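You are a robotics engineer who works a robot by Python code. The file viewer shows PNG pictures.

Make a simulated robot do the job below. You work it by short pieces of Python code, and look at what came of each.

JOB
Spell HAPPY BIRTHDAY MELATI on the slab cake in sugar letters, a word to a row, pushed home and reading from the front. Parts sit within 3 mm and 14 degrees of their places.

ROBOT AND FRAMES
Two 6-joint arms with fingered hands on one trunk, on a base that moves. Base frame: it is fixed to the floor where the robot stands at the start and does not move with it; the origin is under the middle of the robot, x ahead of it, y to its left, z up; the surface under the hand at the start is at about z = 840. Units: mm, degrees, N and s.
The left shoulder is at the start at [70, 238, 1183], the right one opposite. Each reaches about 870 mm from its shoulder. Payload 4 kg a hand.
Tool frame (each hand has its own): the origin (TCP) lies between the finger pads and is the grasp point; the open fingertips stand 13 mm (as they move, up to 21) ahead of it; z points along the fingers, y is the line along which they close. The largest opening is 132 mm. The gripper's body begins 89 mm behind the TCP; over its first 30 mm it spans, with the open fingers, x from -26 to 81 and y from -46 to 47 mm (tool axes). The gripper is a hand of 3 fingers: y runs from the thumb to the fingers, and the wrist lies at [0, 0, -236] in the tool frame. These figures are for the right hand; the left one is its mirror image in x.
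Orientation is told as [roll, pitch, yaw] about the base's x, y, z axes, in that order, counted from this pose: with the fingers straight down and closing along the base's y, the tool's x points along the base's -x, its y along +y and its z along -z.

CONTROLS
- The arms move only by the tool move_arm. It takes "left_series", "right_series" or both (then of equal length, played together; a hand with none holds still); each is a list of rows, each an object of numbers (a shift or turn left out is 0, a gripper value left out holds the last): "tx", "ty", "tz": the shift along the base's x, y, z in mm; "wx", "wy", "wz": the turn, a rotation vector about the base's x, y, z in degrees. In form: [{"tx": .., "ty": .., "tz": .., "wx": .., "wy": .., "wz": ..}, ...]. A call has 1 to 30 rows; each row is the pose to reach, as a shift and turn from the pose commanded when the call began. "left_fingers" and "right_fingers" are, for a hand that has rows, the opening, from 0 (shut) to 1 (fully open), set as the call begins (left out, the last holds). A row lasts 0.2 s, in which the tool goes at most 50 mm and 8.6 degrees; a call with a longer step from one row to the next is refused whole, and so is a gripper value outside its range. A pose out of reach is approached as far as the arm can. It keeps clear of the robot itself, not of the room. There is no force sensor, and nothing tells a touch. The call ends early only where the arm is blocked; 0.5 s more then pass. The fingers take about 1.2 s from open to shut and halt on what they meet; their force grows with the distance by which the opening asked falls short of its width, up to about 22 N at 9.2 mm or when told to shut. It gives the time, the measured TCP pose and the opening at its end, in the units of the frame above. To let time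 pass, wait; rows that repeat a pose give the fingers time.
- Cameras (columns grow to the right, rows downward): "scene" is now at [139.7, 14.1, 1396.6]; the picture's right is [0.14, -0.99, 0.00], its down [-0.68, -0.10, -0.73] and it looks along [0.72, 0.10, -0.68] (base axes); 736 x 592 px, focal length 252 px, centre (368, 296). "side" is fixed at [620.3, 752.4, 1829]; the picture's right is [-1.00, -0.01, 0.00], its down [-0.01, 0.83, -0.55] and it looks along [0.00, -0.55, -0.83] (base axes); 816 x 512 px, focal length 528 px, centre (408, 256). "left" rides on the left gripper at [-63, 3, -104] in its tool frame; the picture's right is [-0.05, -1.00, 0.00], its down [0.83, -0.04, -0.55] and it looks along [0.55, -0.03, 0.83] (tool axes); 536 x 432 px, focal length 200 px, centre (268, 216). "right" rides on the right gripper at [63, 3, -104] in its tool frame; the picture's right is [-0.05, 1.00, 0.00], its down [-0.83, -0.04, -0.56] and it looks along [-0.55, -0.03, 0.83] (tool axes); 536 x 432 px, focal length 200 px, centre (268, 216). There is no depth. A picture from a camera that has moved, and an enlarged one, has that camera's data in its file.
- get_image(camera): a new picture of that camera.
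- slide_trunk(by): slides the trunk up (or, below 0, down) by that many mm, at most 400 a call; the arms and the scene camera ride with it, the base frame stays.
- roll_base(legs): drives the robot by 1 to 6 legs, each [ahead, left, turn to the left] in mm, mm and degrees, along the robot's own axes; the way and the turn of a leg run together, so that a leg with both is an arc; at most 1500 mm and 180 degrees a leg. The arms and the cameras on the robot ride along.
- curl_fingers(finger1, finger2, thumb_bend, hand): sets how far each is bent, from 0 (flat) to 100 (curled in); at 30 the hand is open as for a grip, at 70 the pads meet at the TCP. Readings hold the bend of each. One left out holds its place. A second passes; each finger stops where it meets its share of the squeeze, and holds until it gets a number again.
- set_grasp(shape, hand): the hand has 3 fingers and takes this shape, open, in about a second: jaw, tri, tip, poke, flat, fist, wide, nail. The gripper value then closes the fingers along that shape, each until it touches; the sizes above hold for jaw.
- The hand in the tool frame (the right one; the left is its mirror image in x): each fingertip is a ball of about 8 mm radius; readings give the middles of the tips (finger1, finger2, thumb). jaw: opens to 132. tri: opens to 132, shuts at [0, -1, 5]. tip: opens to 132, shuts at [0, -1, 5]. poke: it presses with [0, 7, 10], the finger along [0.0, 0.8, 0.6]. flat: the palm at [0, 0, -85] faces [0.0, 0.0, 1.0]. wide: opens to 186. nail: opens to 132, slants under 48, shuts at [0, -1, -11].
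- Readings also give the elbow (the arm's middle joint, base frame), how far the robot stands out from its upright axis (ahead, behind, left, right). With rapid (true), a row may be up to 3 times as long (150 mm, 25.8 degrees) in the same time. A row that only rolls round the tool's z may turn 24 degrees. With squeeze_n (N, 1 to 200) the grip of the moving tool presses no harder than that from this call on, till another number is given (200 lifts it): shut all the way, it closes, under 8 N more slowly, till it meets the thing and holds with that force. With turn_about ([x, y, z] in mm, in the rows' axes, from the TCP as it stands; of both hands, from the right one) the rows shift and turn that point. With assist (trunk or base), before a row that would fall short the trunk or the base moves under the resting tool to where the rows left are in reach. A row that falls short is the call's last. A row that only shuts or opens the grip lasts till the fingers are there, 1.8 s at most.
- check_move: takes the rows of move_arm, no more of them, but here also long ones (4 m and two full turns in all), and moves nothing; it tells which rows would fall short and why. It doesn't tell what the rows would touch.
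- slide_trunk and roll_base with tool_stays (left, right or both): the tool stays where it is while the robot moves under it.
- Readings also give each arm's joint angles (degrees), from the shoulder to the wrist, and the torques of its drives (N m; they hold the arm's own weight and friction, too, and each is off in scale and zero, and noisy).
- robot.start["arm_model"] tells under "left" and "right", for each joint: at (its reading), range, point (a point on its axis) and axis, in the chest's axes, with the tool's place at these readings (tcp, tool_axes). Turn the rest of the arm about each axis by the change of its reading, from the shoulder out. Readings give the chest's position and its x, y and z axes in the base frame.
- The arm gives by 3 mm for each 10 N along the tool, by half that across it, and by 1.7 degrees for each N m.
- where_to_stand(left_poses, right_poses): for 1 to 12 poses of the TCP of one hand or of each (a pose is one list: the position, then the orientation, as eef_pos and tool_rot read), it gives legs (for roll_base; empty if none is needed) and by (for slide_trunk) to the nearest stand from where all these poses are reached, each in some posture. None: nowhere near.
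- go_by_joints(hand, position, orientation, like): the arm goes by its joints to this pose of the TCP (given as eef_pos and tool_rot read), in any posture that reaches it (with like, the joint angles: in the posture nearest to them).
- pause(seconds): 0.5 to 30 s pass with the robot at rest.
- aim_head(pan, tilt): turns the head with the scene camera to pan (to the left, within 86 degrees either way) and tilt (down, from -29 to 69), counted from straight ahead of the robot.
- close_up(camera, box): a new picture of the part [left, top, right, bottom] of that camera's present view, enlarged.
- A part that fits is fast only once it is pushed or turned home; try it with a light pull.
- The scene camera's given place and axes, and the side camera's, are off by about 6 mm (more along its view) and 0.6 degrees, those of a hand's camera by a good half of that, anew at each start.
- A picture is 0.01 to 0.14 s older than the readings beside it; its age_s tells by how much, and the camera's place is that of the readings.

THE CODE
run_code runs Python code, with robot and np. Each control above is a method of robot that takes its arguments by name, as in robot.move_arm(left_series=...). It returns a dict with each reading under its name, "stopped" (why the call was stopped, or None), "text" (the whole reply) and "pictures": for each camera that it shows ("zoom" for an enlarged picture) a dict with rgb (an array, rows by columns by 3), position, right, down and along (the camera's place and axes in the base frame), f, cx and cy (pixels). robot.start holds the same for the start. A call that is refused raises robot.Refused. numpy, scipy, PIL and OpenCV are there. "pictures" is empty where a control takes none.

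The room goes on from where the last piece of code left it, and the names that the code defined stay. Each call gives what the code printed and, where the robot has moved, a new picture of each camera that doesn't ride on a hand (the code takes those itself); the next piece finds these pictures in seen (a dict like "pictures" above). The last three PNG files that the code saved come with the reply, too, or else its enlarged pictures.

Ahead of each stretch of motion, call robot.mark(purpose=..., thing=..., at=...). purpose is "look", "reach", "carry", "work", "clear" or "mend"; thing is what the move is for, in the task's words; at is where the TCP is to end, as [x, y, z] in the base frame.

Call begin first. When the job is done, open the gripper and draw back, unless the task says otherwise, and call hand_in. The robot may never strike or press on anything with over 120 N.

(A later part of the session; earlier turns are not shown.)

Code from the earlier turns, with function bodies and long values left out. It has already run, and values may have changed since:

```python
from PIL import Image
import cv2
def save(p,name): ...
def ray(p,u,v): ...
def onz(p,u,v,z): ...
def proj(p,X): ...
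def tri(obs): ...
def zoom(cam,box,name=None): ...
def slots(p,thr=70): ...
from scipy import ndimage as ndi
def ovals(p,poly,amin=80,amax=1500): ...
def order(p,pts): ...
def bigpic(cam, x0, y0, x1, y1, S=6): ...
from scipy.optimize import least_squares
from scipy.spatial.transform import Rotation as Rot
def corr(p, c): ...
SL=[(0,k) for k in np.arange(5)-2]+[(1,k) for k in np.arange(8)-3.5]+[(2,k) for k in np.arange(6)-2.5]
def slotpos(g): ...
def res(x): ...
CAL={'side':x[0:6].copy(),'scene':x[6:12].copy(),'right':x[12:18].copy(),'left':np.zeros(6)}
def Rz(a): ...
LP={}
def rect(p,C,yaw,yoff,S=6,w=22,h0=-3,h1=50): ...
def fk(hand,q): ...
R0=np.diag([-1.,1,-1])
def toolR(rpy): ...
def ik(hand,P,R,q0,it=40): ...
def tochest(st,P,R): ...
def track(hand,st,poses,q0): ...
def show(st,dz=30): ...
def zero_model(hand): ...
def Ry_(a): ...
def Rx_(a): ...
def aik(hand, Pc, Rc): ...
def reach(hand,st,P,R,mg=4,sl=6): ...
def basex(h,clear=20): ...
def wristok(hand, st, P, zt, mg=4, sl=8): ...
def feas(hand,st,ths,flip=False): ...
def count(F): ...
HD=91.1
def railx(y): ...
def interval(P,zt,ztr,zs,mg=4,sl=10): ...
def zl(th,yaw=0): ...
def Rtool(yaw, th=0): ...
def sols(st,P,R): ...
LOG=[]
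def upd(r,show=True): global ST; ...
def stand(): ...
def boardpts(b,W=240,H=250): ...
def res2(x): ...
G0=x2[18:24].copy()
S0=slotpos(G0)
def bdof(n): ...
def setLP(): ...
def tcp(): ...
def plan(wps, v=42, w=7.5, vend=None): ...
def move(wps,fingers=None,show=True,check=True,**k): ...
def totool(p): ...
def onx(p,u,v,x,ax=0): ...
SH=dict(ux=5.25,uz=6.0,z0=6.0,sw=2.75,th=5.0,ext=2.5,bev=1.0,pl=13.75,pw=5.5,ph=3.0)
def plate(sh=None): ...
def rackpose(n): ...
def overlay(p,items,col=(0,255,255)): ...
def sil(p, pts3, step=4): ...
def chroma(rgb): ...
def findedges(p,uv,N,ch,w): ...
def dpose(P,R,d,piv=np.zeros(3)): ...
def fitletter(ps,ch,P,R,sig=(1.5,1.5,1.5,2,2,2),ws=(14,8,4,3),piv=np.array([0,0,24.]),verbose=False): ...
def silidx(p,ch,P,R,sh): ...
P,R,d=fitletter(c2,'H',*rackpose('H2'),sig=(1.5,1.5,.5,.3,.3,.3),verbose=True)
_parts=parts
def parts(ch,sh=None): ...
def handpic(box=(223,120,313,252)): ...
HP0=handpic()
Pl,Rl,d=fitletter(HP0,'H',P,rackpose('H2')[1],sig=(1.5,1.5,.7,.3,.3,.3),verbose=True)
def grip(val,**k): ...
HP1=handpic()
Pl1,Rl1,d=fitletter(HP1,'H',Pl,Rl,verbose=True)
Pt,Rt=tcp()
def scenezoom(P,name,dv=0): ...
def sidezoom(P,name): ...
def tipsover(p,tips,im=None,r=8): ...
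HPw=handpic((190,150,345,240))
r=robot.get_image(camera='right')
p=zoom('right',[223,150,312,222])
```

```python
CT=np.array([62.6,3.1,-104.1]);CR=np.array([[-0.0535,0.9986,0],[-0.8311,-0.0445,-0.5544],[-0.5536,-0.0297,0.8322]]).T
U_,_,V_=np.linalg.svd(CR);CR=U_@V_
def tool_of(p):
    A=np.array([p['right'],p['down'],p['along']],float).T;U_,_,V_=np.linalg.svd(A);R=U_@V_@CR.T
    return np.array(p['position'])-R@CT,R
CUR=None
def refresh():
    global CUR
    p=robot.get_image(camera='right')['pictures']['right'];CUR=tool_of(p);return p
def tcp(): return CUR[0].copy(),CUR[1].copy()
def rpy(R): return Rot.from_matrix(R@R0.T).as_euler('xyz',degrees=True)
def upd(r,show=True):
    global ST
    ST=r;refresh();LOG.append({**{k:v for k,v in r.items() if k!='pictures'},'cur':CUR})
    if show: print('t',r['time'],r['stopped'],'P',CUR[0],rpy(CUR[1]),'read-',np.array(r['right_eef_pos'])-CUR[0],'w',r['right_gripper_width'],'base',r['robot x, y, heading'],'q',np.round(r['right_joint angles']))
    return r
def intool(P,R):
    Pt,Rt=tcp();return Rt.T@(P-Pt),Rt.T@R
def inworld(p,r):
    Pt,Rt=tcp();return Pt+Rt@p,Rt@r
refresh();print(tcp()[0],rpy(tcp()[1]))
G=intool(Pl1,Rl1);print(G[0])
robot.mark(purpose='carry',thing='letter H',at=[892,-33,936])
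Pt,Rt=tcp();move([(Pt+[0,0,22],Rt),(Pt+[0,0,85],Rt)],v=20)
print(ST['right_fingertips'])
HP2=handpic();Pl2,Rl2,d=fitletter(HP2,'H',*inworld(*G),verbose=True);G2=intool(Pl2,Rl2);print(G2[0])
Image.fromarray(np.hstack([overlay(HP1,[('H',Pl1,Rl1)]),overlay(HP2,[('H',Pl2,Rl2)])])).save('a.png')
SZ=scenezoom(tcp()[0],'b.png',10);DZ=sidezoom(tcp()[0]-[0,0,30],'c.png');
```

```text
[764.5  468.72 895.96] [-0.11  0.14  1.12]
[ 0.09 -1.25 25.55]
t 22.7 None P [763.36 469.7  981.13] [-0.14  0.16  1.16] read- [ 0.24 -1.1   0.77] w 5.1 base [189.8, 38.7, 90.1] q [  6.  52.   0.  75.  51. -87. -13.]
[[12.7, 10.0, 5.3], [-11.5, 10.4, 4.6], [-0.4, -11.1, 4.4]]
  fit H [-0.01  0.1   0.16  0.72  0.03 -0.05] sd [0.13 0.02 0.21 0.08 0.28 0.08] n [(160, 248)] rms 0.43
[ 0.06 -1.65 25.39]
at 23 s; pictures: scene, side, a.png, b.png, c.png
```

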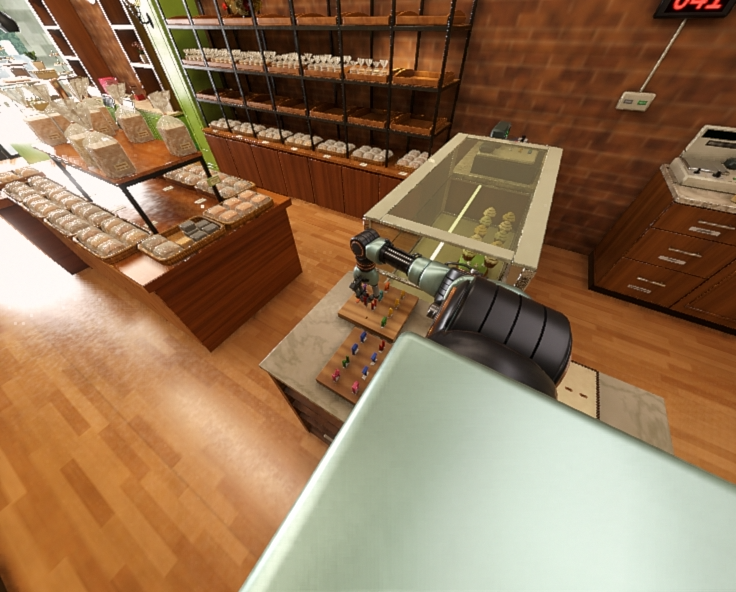

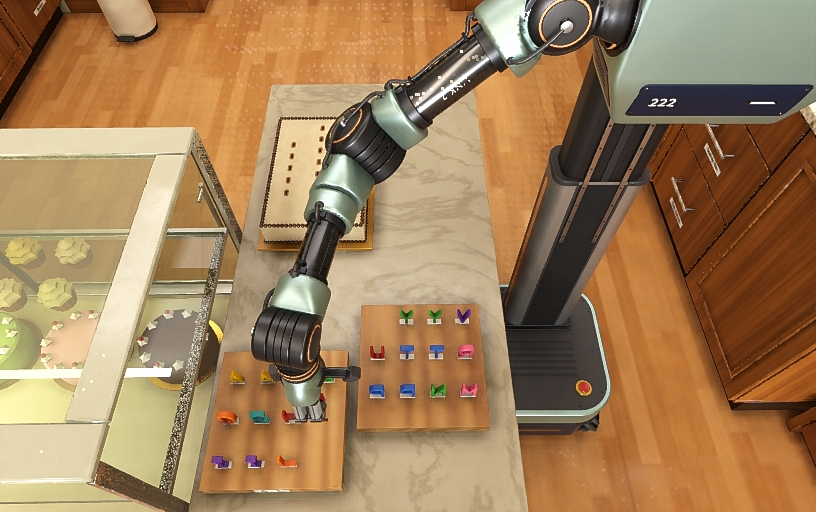

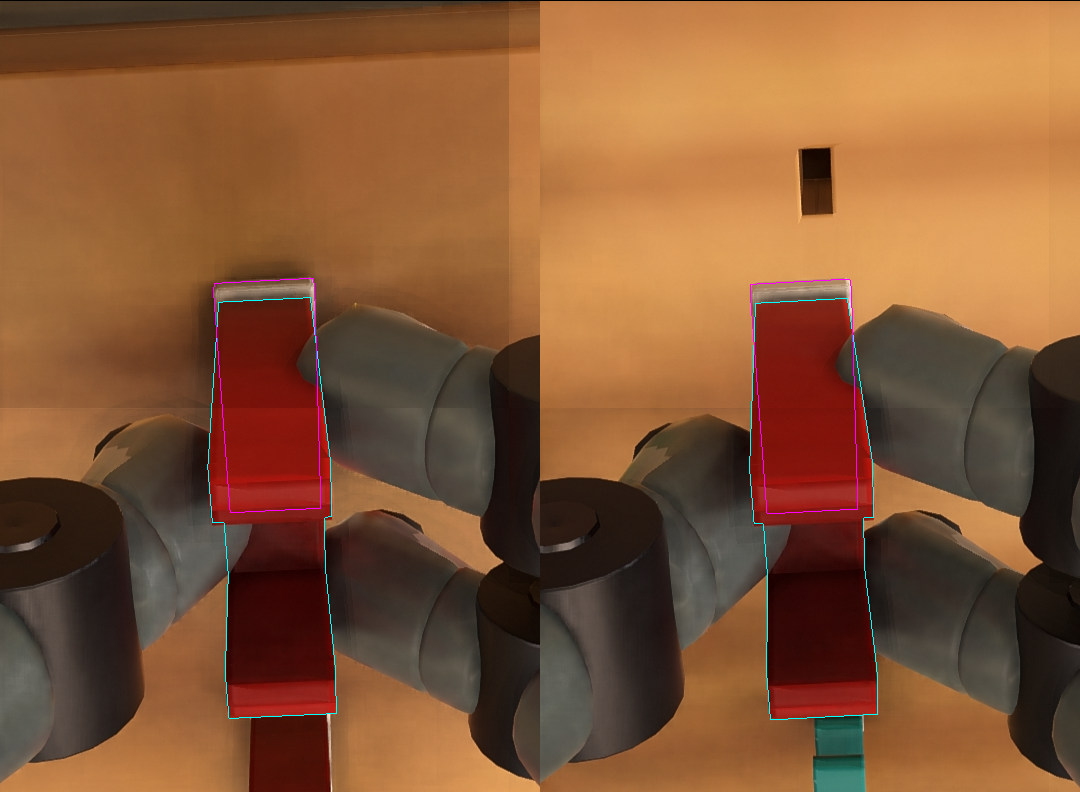

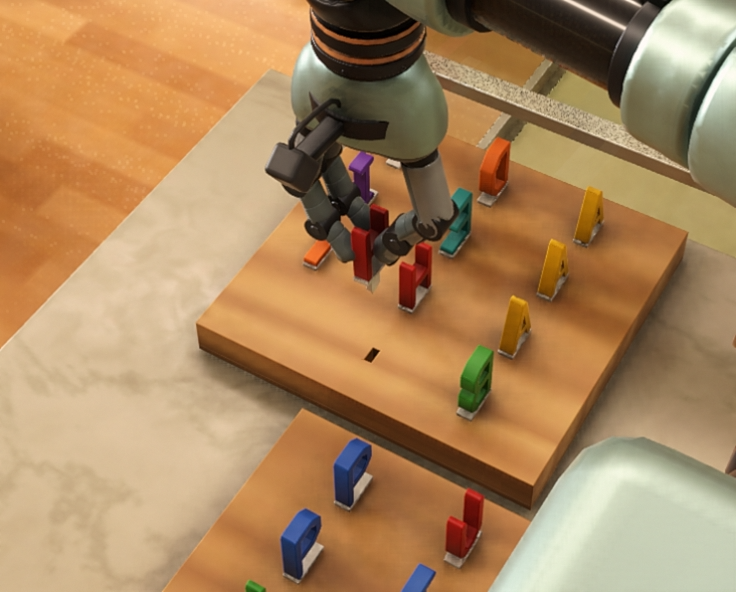

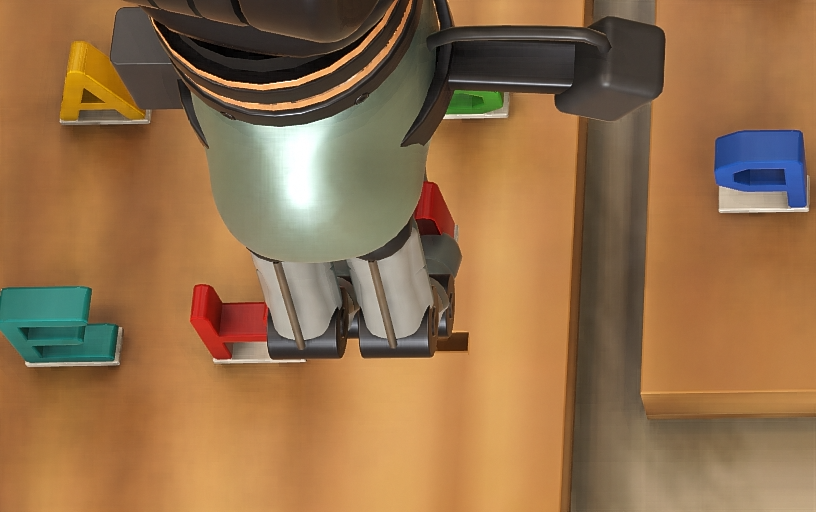

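```python
print('rack slot',[onz(HP2,*uv,869.2)-LP['H2'] for uv in [(261,149),(293,147),(293,214),(263,216)]])
def stand():
    c=np.array(ST['chest position']);h=np.degrees(np.arctan2(ST['chest axes'][0][1],ST['chest axes'][0][0]))
    b=c-Rz(h)@[4.4,-1.5,0];b2=ST['robot x, y, heading']
    return ((b[0]+b2[0])/2,(b[1]+b2[1])/2,(h+b2[2])/2,c[2])
def roll_to(by,show=True):
    bx0,by0,h,_=stand();d=Rz(-h)@[railx(by)-bx0,by-by0,0];t=HD-h
    if abs(t)<0.4: t=0
    d=Rz(-t/2)@d
    return upd(robot.roll_base(legs=[[round(float(d[0]),1),round(float(d[1]),1),round(float(t),2)]]),show)
def ride(P,R,by):
    # the pose to hold now so that rolling to 'by' brings the tool to P,R
    bx0,by0,h,_=stand();D=Rz(h-HD) if abs(HD-h)>=0.4 else np.eye(3)
    return np.array([bx0,by0,0])+D@(np.array(P)-[railx(by),by,0]),D@R
def slotpose(i,h=0): return S0[i]+[0,0,h],Rz(G0[3]-90)
def toolfor(P,R,G):
    Rt=R@G[1].T;return P-Rt@G[0],Rt
def checked(wps,**k):
    t=robot.check_move(right_series=plan(wps,**k))['text'].split('\n')[0]
    if 'every row is in reach' not in t: print('CHECK',t);return False
    return True
G=G2
Pt,Rt=toolfor(*slotpose(0,66),G);print(Pt,rpy(Rt))
print(interval(Pt,Rt[:,2],1447,[925,960,Pt[2]],mg=3,sl=8))
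wp=[ride(Pt,Rt,-420)];print(wp[0][0])
if checked(wp):
    move(wp);roll_to(-420)
    r=robot.get_image(camera='right');save(r['pictures']['right'],'a.png')
    SZ=scenezoom(tcp()[0],'b.png',10);DZ=sidezoom(tcp()[0]-[0,0,50],'c.png');
```

```text
rack slot [array([-6.28, -2.21, -0.02]), array([-6.48,  3.36, -0.02]), array([ 5.16,  3.17, -0.02]), array([ 5.39, -2.21, -0.02])]
[ 890.43  -31.8  1000.58] [ 1.71  1.26 90.86]
[(-420, -380)]
[ 877.65  416.2  1000.58]
t 25.9 None P [ 878.46  414.93 1001.71] [ 1.72  1.35 89.91] read- [-0.56  1.37  0.39] w 5.1 base [189.8, 38.7, 90.1] q [   8.   61.    0.   55.   62.  -83. -120.]
t 32.8 stopped in leg 1: the robot was blocked (the scanner: something stands in the base's way); the commanded pose is now the measured one P [ 889.71   88.13 1001.41] [ 1.75  1.35 90.3 ] read- [-1.41  2.37 -0.21] w 5.1 base [204.8, -290.3, 90.7] q [   8.   61.    0.   55.   62.  -83. -120.]
at 33 s; pictures: scene, side, a.png, b.png, c.png
```

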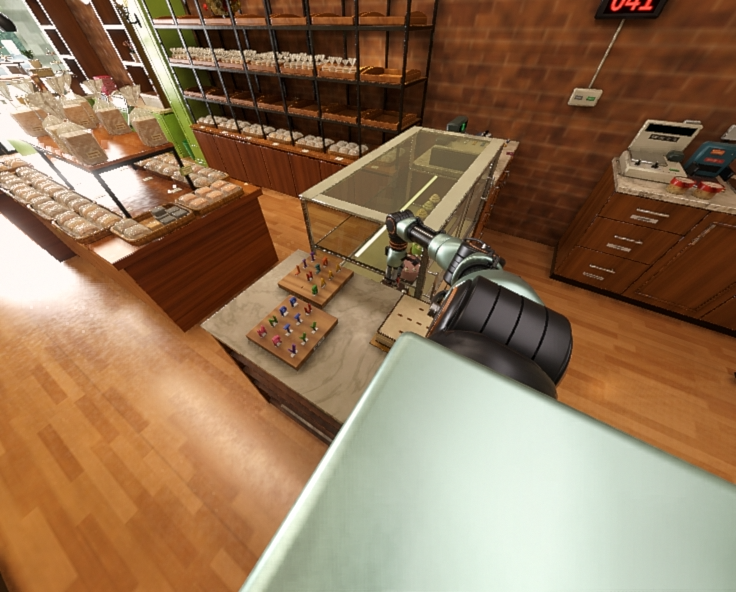

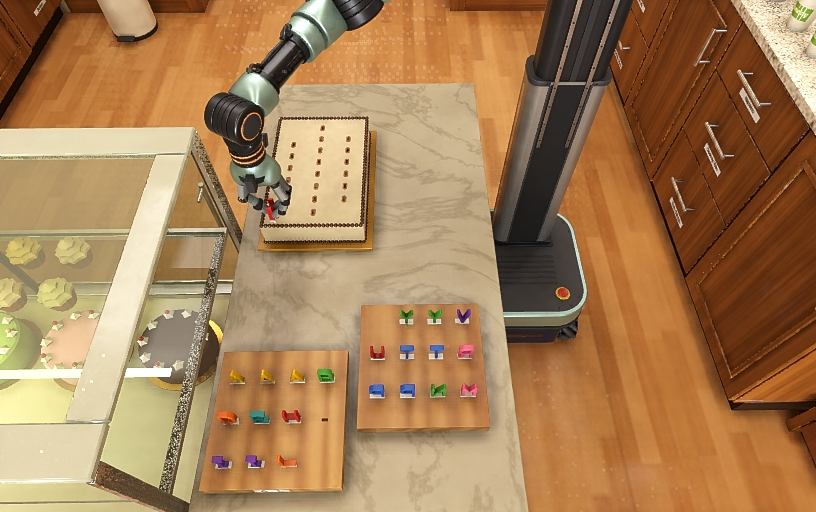

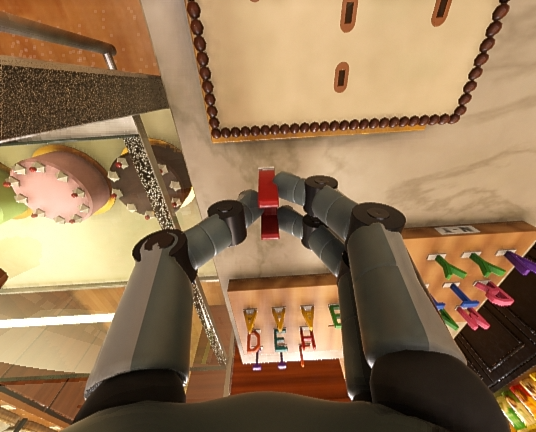

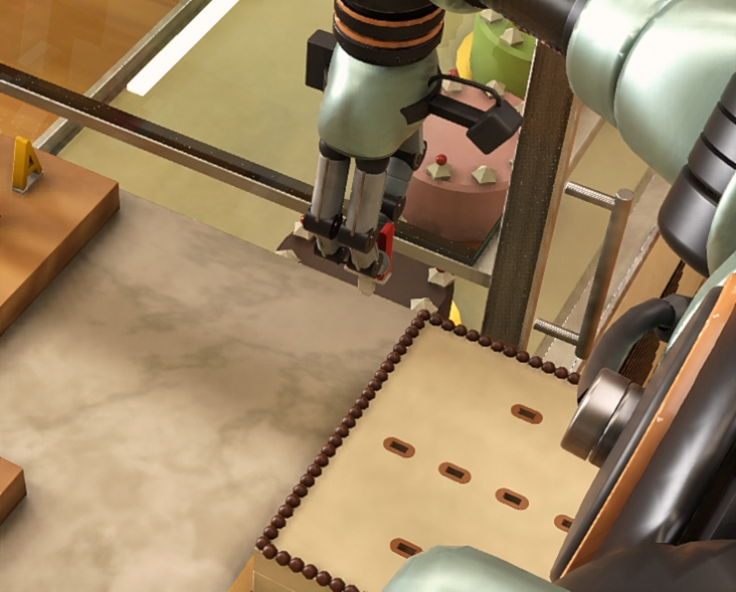

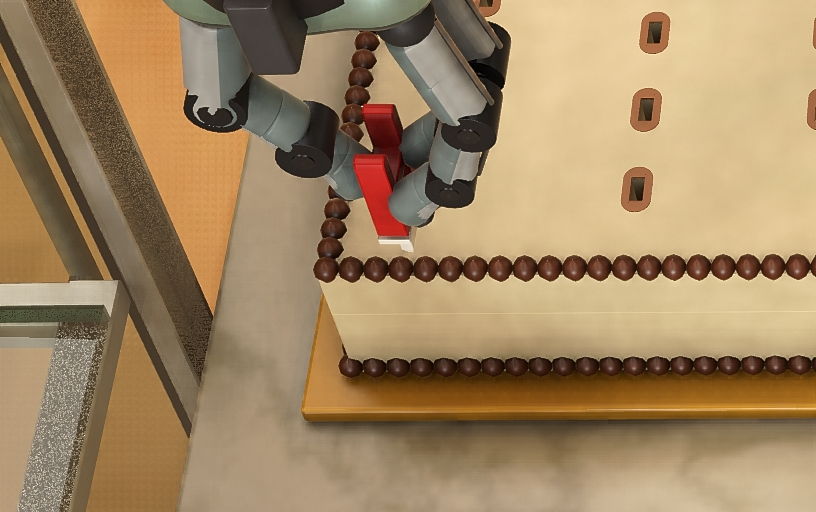

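```python
print(ST['text'][:200]);print(stand(),ST['stands out'])
zoom('side',[470,170,640,350],'a.png')
def railx(y): return 188-0.0192*y
for ztr in (1430,1449):
    print(ztr,interval(Pt,Rt[:,2],ztr,[925,960,Pt[2]],mg=3,sl=8))
    for n,yaw,th in [('A1',0,15),('A1',0,20),('D',0,20),('I1',0,20),('E',0,0),('E',0,10)]: print(n,th,interval(LP[n],Rtool(yaw,th)[:,2],ztr,[888,930,975],mg=3,sl=8))
```

```text
time: 32.8
left_eef_pos: [-128.0, 17.8, 1345.8]
left_tool_rot: [-0.1, 0.1, 90.8]
left_gripper_width: 131.6
left_shape: jaw
left_bend: [30.0, 30.0, 30.0]
left_fingertips: [[-12.3, 75.4, 5.1], [11.7, 73
(np.float64(202.48043156405254), np.float64(-291.86014055344634), np.float64(90.74535531578123), np.float64(1449.4)) [429.0, 269.0, 573.0, 750.0]
1430 [(-420, -390)]
A1 15 [(20, 60)]
A1 20 [(0, 50)]
D 20 [(70, 130)]
I1 20 [(150, 200)]
E 0 [(90, 120)]
E 10 [(40, 110)]
1449 [(-400, -370)]
A1 15 [(40, 70)]
A1 20 [(20, 70)]
D 20 [(90, 150)]
I1 20 [(170, 220)]
E 0 [(110, 140)]
E 10 [(60, 130)]
at 33 s; pictures: a.png
```

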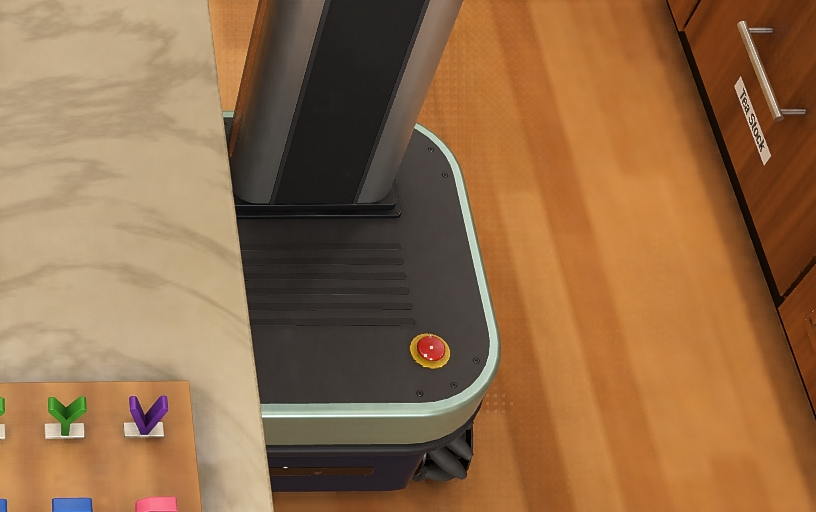

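```python
def railx(y): return 187-0.0192*y
roll_to(-396)
r=robot.get_image(camera='right');save(r['pictures']['right'],'a.png')
CK=handpic((90,0,480,250));save(CK,'b.png')
```

```text
t 34.6 None P [ 881.52  -19.07 1001.83] [ 1.87  1.24 90.37] read- [-0.82 -0.33  0.37] w 5.1 base [198.9, -400.1, 90.7] q [   8.   61.    0.   55.   62.  -83. -120.]
at 35 s; pictures: scene, side, a.png
```

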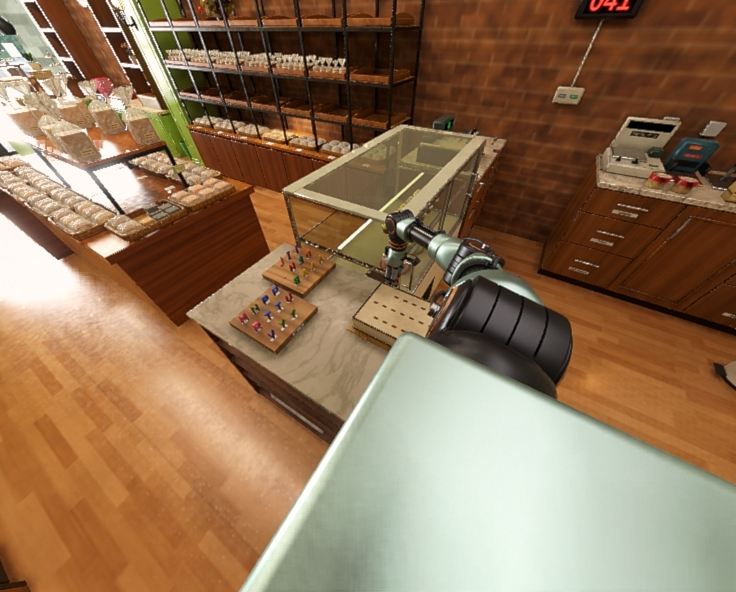

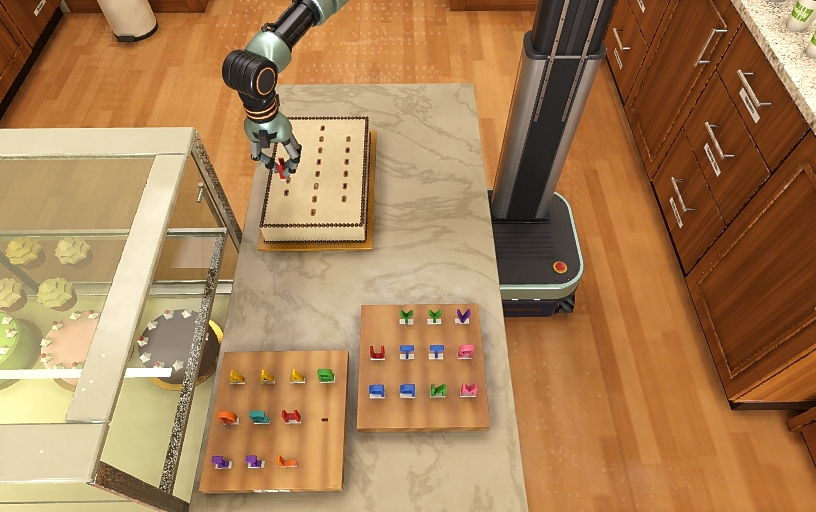

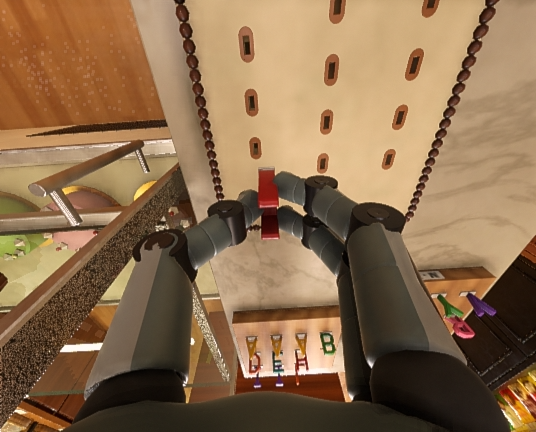

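View /workdir/runs/start0/b.png

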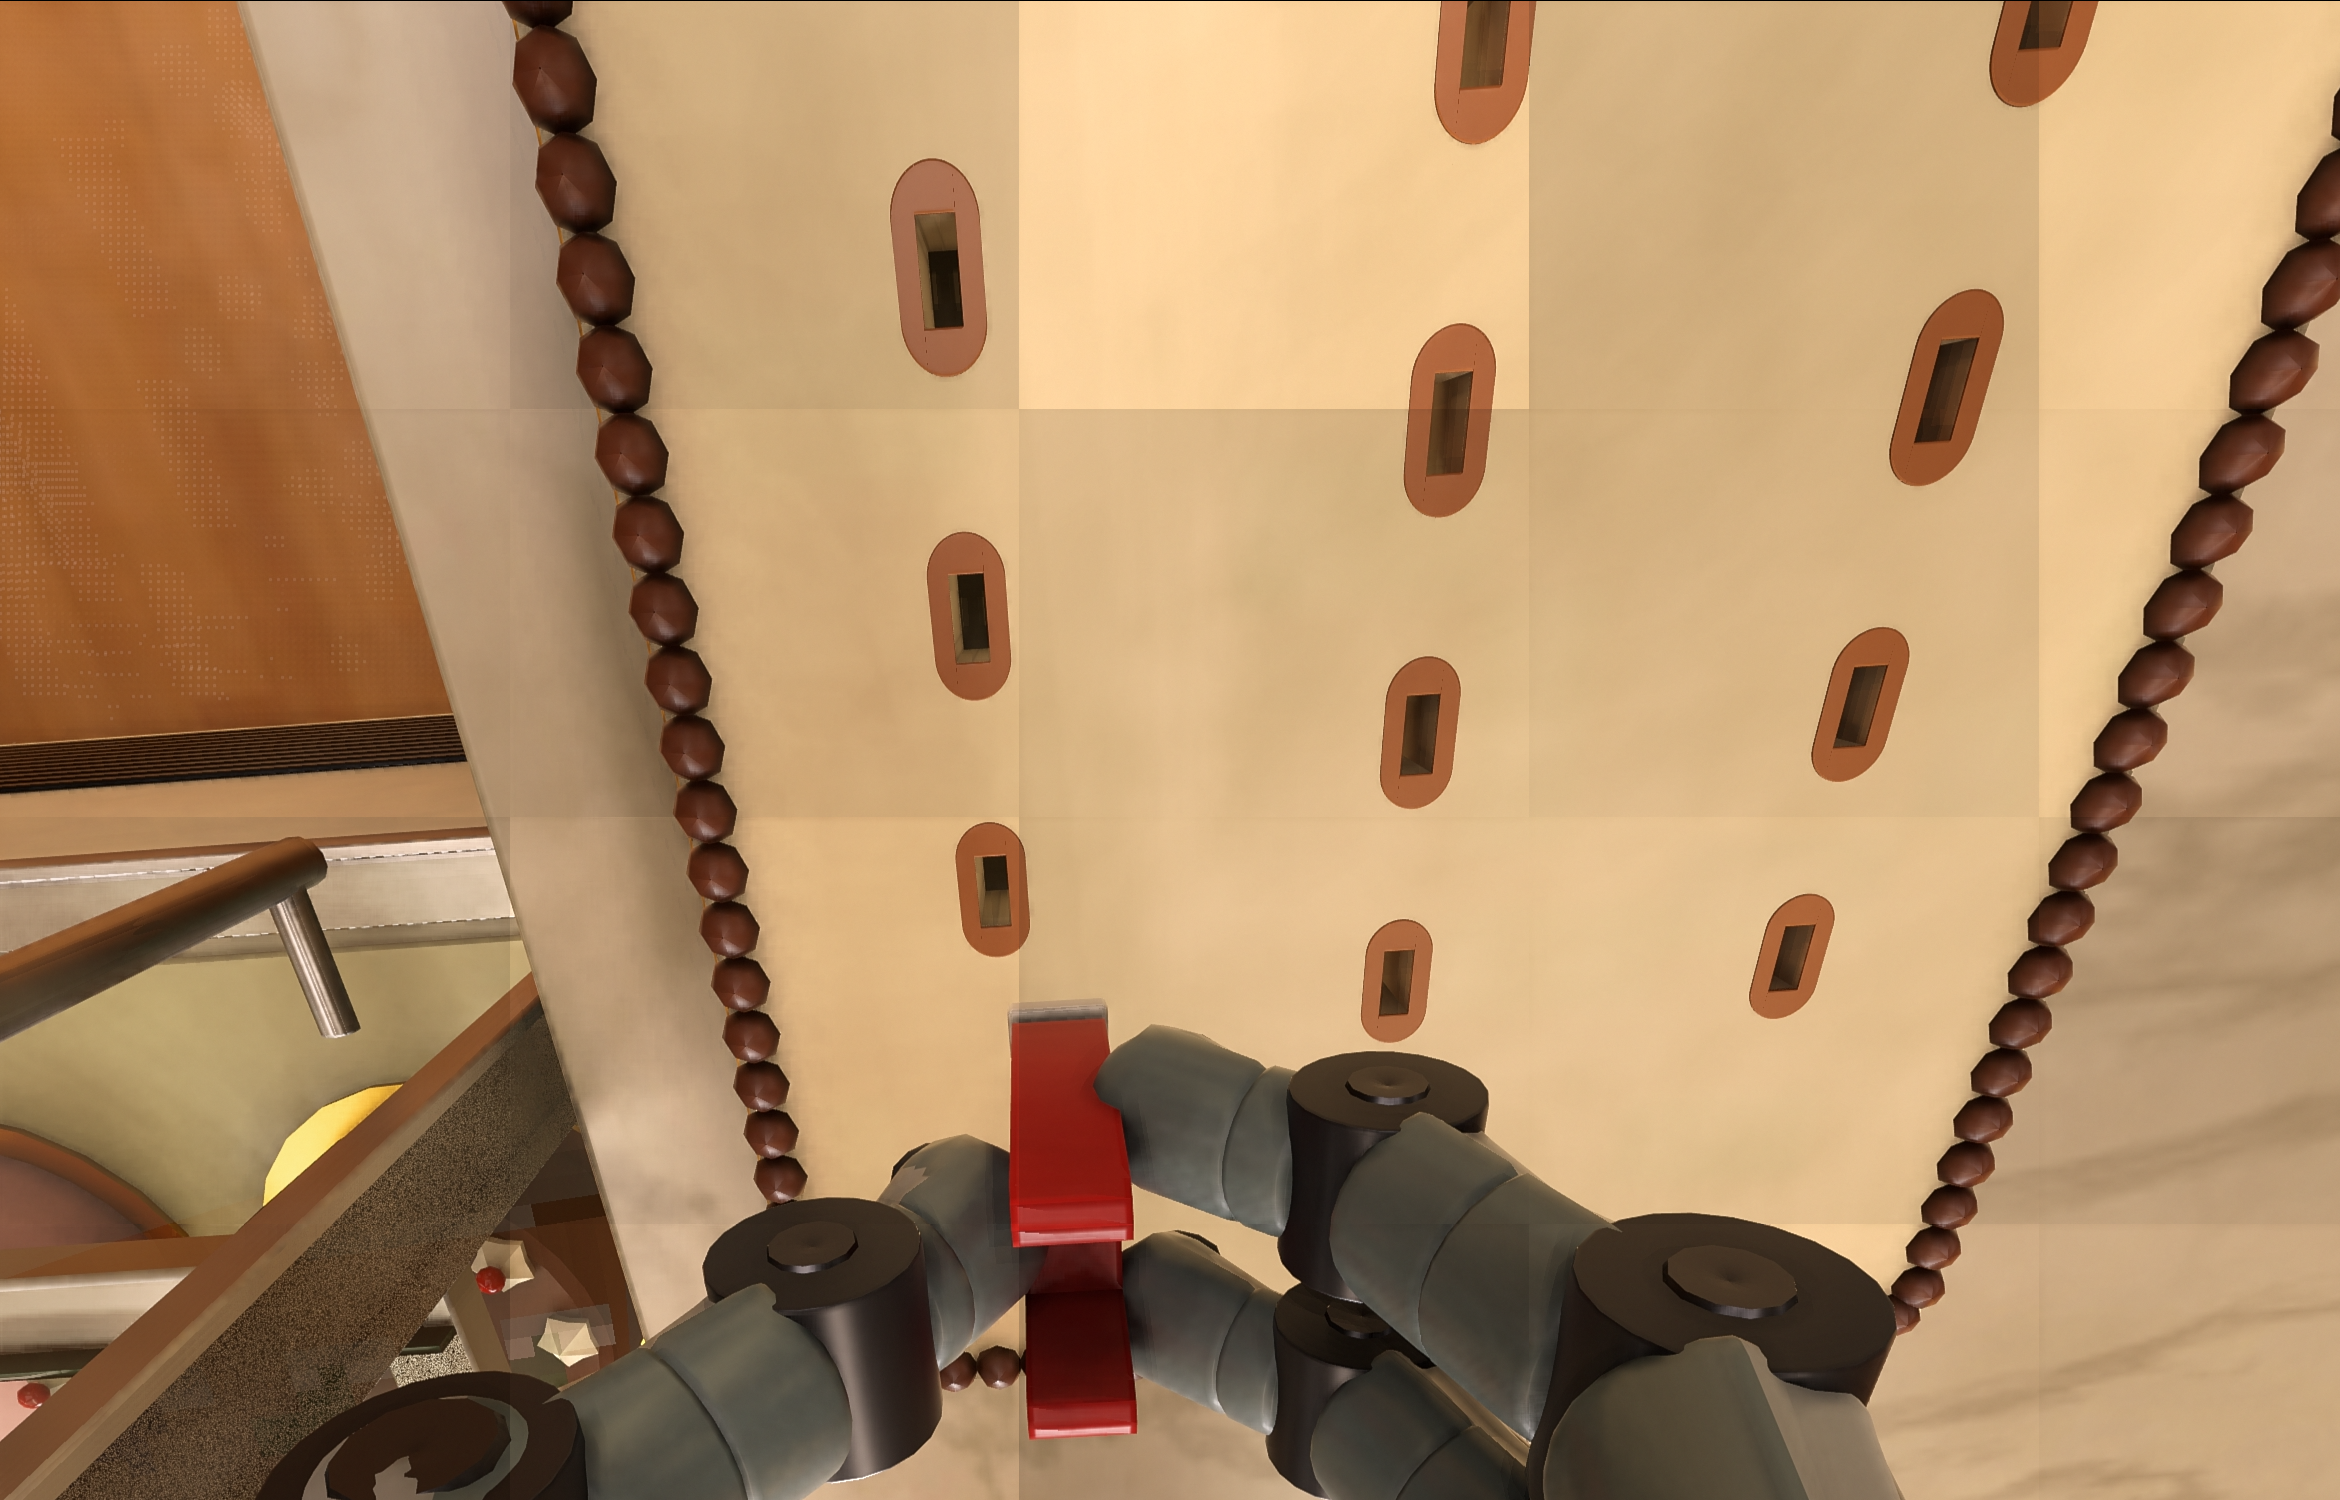

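```python
RIM=dict(a=6.0,r=5.5,pit=38.0,row=66.0)
CAKE=[np.array([G0[0],G0[1],G0[2]]),Rz(G0[3]-90)]   # cake frame like a letter's: x to the reader's right, y away
def slotloc(i,rim=None):
    m=rim or RIM;r,k=SL[i];return np.array([k*m['pit'],(1-r)*m['row'],0])
ang=np.radians(np.arange(-80,81,10));xsq=np.linspace(-1,1,11)
RA=np.r_[np.ones(len(ang)),-np.ones(len(ang)),xsq,xsq];RN=np.vstack([np.c_[np.cos(ang),np.sin(ang),0*ang],np.c_[-np.cos(ang),np.sin(ang),0*ang],np.tile([0,1,0],(11,1)),np.tile([0,-1,0],(11,1))])
def rimpts(i,rim=None):
    m=rim or RIM;return slotloc(i,m)+np.c_[RA*m['a'],0*RA,0*RA]+RN*m['r']
def rimedges(p,uv,N,w):
    ts=np.arange(-w-5,w+5.01,.5);S=uv[:,None,:]+ts[None,:,None]*N[:,None,:]-0.5
    pr=cv2.remap(p['rgb'],S[...,0].astype(np.float32),S[...,1].astype(np.float32),cv2.INTER_LINEAR).astype(float)
    gr=pr[...,1]/(pr[...,0]+5);gs=ndi.gaussian_filter1d(gr,1.5,axis=1);g=np.zeros_like(gr);g[:,4:-4]=gs[:,8:]-gs[:,:-8]
    inn=np.roll(gs,8,1);out=np.roll(gs,-8,1);outr=np.roll(pr[...,0],-8,1);outb=np.roll(pr[...,2],-8,1)/(outr+5)
    sc=g*np.exp(-.5*(ts/(w*1.2))**2)*(inn>.42)*(inn<.68)*(out>.72)*(out<.92)*(outr>130)*(outb<.76)*(outb>.42);sc[:,:10]=0;sc[:,-10:]=0
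    k=sc.argmax(1);ok=sc.max(1)>0.06;off=np.zeros(len(uv))
    for i in np.where(ok)[0]:
        G_=pr[i,:,1];a=G_[k[i]-9:k[i]-6].mean();b=G_[k[i]+6:k[i]+9].mean();al=np.clip((G_[k[i]-6:k[i]+7]-a)/(b-a+1e-6),0,1);off[i]=ts[k[i]+6]+.25-al.sum()*.5
    h,wd=p['rgb'].shape[:2]
    return off,ok&(uv[:,0]>w+6)&(uv[:,1]>w+6)&(uv[:,0]<wd-w-6)&(uv[:,1]<h-w-6)
def fitcake(p,P,R,empty,sig=(3,3,2,.3,.3,.5),ws=(30,12,5,3),piv=np.zeros(3),shape=False,verbose=True):
    z=np.zeros(10);kk=['a','r','pit','row']
    for w in ws:
        rim={k:RIM[k]+z[6+j] for j,k in enumerate(kk)};Pc,Rc=dpose(P,R,z[:6],piv);obs=[]
        for i in empty:
            X=rimpts(i,rim);W=Pc+X@Rc.T
            if ((W-p['position'])@p['along']).min()<20: continue
            uv=proj(p,W);tg=proj(p,Pc+(X+.1*np.cross([0,0,1],RN))@Rc.T)-uv;N=np.c_[tg[:,1],-tg[:,0]];N/=np.linalg.norm(N,axis=1)[:,None]
            if ((uv-uv.mean(0))*N).sum()<0:N=-N
            off,ok=rimedges(p,uv,N,w)
            if ok.sum()>8: obs.append((i,ok,N[ok],(uv+off[:,None]*N)[ok]))
        def f(z):
            rim={k:RIM[k]+z[6+j] for j,k in enumerate(kk)};Pc,Rc=dpose(P,R,z[:6],piv);s=max(1,w/4)
            r=np.concatenate([((proj(p,Pc+rimpts(i,rim)[ok]@Rc.T)-T)*N).sum(1) for i,ok,N,T in obs])
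            return np.r_[np.sign(r)*s*np.sqrt(np.log1p((r/s)**2))/1.5,z[:6]/np.array(sig),z[6:]/([1,1,.02,.1] if shape else 1e-3)]
        so=least_squares(f,z);z=so.x
    if verbose: print('  cake',z[:10 if shape else 6],'sd',np.sqrt(np.diag(np.linalg.inv(so.jac.T@so.jac)))[:6],[(o[0],int(o[1].sum())) for o in obs],'rms %.2f'%(1.5*np.sqrt(np.mean(so.fun[:-10]**2))))
    return (*dpose(P,R,z[:6],piv),z)
for uv in [(990,822),(997,957),(956,862),(1025,858),(974,856),(1006,854),(1011,926),(979,928)]: print(CAKE[1].T@(onz(CK,*uv,909.2)-CAKE[0])-slotloc(0))
Pc,Rc,z=fitcake(CK,*CAKE,range(19),piv=slotloc(0),shape=True)
Pl3,Rl3,d=fitletter(CK,'H',*inworld(*G),verbose=True);print(intool(Pl3,Rl3)[0])
SZ=scenezoom(tcp()[0],'b.png',10)
im=overlay(SZ,[('H',Pl3,Rl3)]);u,v=proj(SZ,Pl3).astype(int)
Image.fromarray(cv2.resize(np.hstack([SZ['rgb'][v-80:v+60,u-60:u+60],im[v-80:v+60,u-60:u+60]]),None,fx=5,fy=5,interpolation=cv2.INTER_CUBIC)).save('a.png')
```

```text
[ 7.28 -0.07  0.03]
[-13.75   0.68   0.03]
[1.66 5.81 0.03]
[ 1.59 -5.09  0.03]
[2.39 2.9  0.03]
[ 2.38 -2.15  0.03]
[-8.86 -2.02  0.03]
[-8.85  3.18  0.03]
  cake [-3.14  0.32  0.42 -0.18 -0.17 -0.04 -1.04  0.07 -0.    0.01] sd [0.03 0.04 0.14 0.05 0.05 0.01] [(0, 56), (1, 56), (2, 56), (6, 56), (7, 56), (8, 56), (9, 30), (13, 56), (14, 56), (15, 56), (16, 24)] rms 0.29
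  fit H [ 0.1   0.02 -0.83  0.53  1.53 -0.14] sd [0.13 0.02 0.21 0.1  0.23 0.09] n [(149, 244)] rms 0.54
[-0.49 -1.92 26.18]
at 35 s; pictures: b.png, a.png
```

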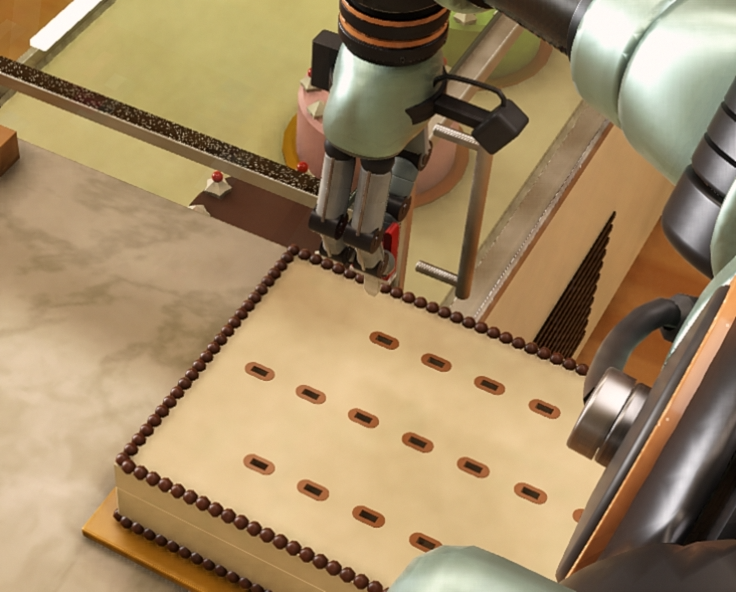

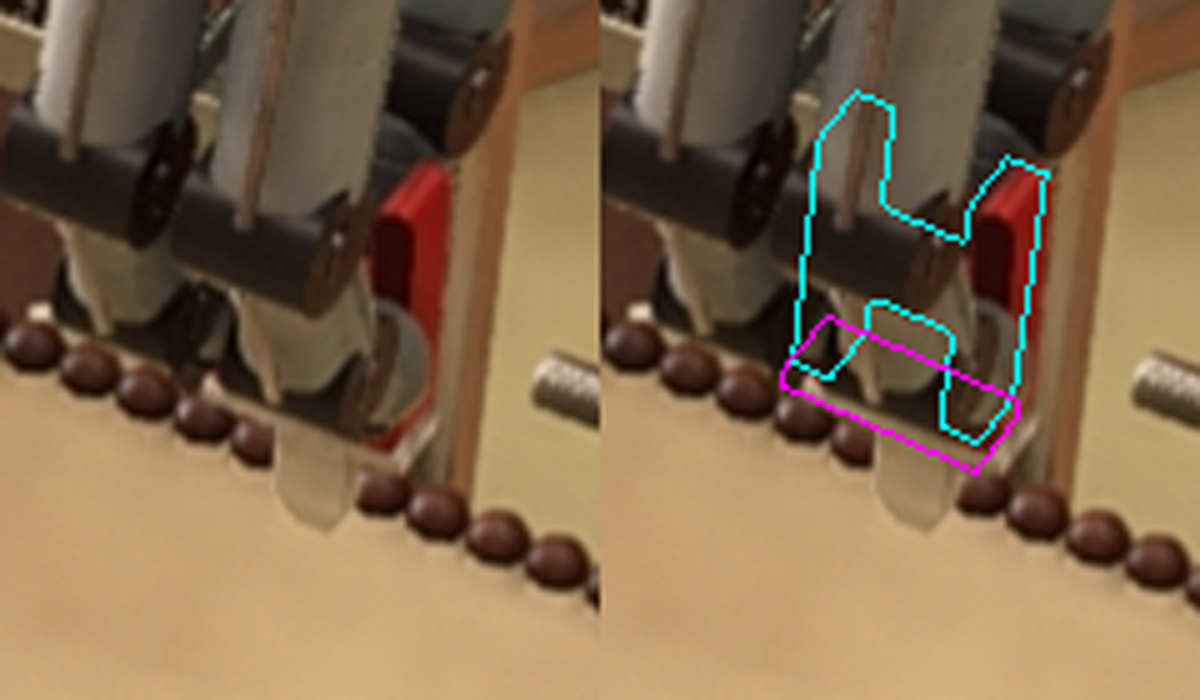

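```python
RIM.update(a=4.96,r=5.57)
def fitletter(p,ch,P,R,sig=(1.5,1.5,.3,2,.4,2),ws=(14,8,4,3),piv=np.array([0,0,24.]),verbose=False):
    d=np.zeros(7);pt=parts(ch)
    for w in ws:
        Pc,Rc=dpose(P,R,d,piv)
        X,N=sil(p,[(a,Pc+a@Rc.T) for a in pt],step=3);uv=proj(p,Pc+X@Rc.T);off,ok=findedges(p,uv,N,ch,w);n0=len(X)
        X,N,T=X[ok],N[ok],(uv+off[:,None]*N)[ok]
        def f(d):
            Pc,Rc=dpose(P,R,d,piv);r=((proj(p,Pc+X@Rc.T)-T)*N).sum(1)+d[6];s=max(.8,w/4)
            return np.r_[np.sign(r)*s*np.sqrt(np.log1p((r/s)**2))/3,d/np.r_[sig,1.5]]
        so=least_squares(f,d);d=so.x
    if verbose: print('  fit',ch,d,'n',len(X),n0,'rms %.2f'%(3*np.sqrt(np.mean(so.fun[:-7]**2))))
    global DBG;DBG=(T,N,((proj(p,dpose(P,R,d,piv)[0]+X@dpose(P,R,d,piv)[1].T)-T)*N).sum(1)+d[6])
    return (*dpose(P,R,d,piv),d)
def uncorr(p):
    # tool pose belonging to a corrected hand picture
    c=CAL['right'];A=np.array([p['right'],p['down'],p['along']]).T@Rot.from_rotvec(np.radians(c[3:6])).as_matrix().T
    return tool_of(dict(position=p['position']-A@c[:3],right=A[:,0],down=A[:,1],along=A[:,2]))
def rel(p,P,R): Pt,Rt=uncorr(p);return Rt.T@(P-Pt),Rt.T@R
def unrel(p,G): Pt,Rt=uncorr(p);return Pt+Rt@G[0],Rt@G[1]
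def peg(G): return G[0]+G[1]@[0,0,-18]
P,R,d=fitletter(HP0,'H',*rackpose('H2'),verbose=True);Ga=rel(HP0,P,R);print(Ga[0],peg(Ga));ims=[]
for p in (HP1,HP2,CK):
    P,R,d=fitletter(p,'H',*unrel(p,Ga),verbose=True);Gb=rel(p,P,R);print(Gb[0],peg(Gb))
    im=p['rgb'].copy()
    for t,n,r in zip(*DBG): cv2.circle(im,(int(t[0]),int(t[1])),1,(0,255,0) if abs(r)<.8 else (0,0,255),-1)
    u,v=proj(p,P).astype(int);ims.append(im[v-140:v+360,u-130:u+150])
Image.fromarray(cv2.resize(np.hstack(ims),None,fx=2,fy=2)).save('a.png')
```

```text
fit H [-1.26  0.94 -0.14 -0.02  0.61 -0.08  0.29] n 315 329 rms 0.38
[-0.13 -0.72 26.93] [-0.38 -0.67 44.93]
  fit H [-0.36  0.08  0.18  1.15 -0.24 -0.01  0.9 ] n 249 329 rms 0.38
[-0.39 -1.28 26.74] [-0.56 -1.59 44.74]
  fit H [-0.48  0.18  0.19  1.87 -0.21 -0.08  0.98] n 225 330 rms 0.37
[-0.52 -1.69 26.73] [-0.7  -2.22 44.72]
  fit H [ 0.27  0.19  0.02  2.3   0.03 -0.19  0.44] n 189 331 rms 0.50
[ 0.13 -1.87 26.9 ] [-0.13 -2.54 44.89]
at 35 s; pictures: a.png
```

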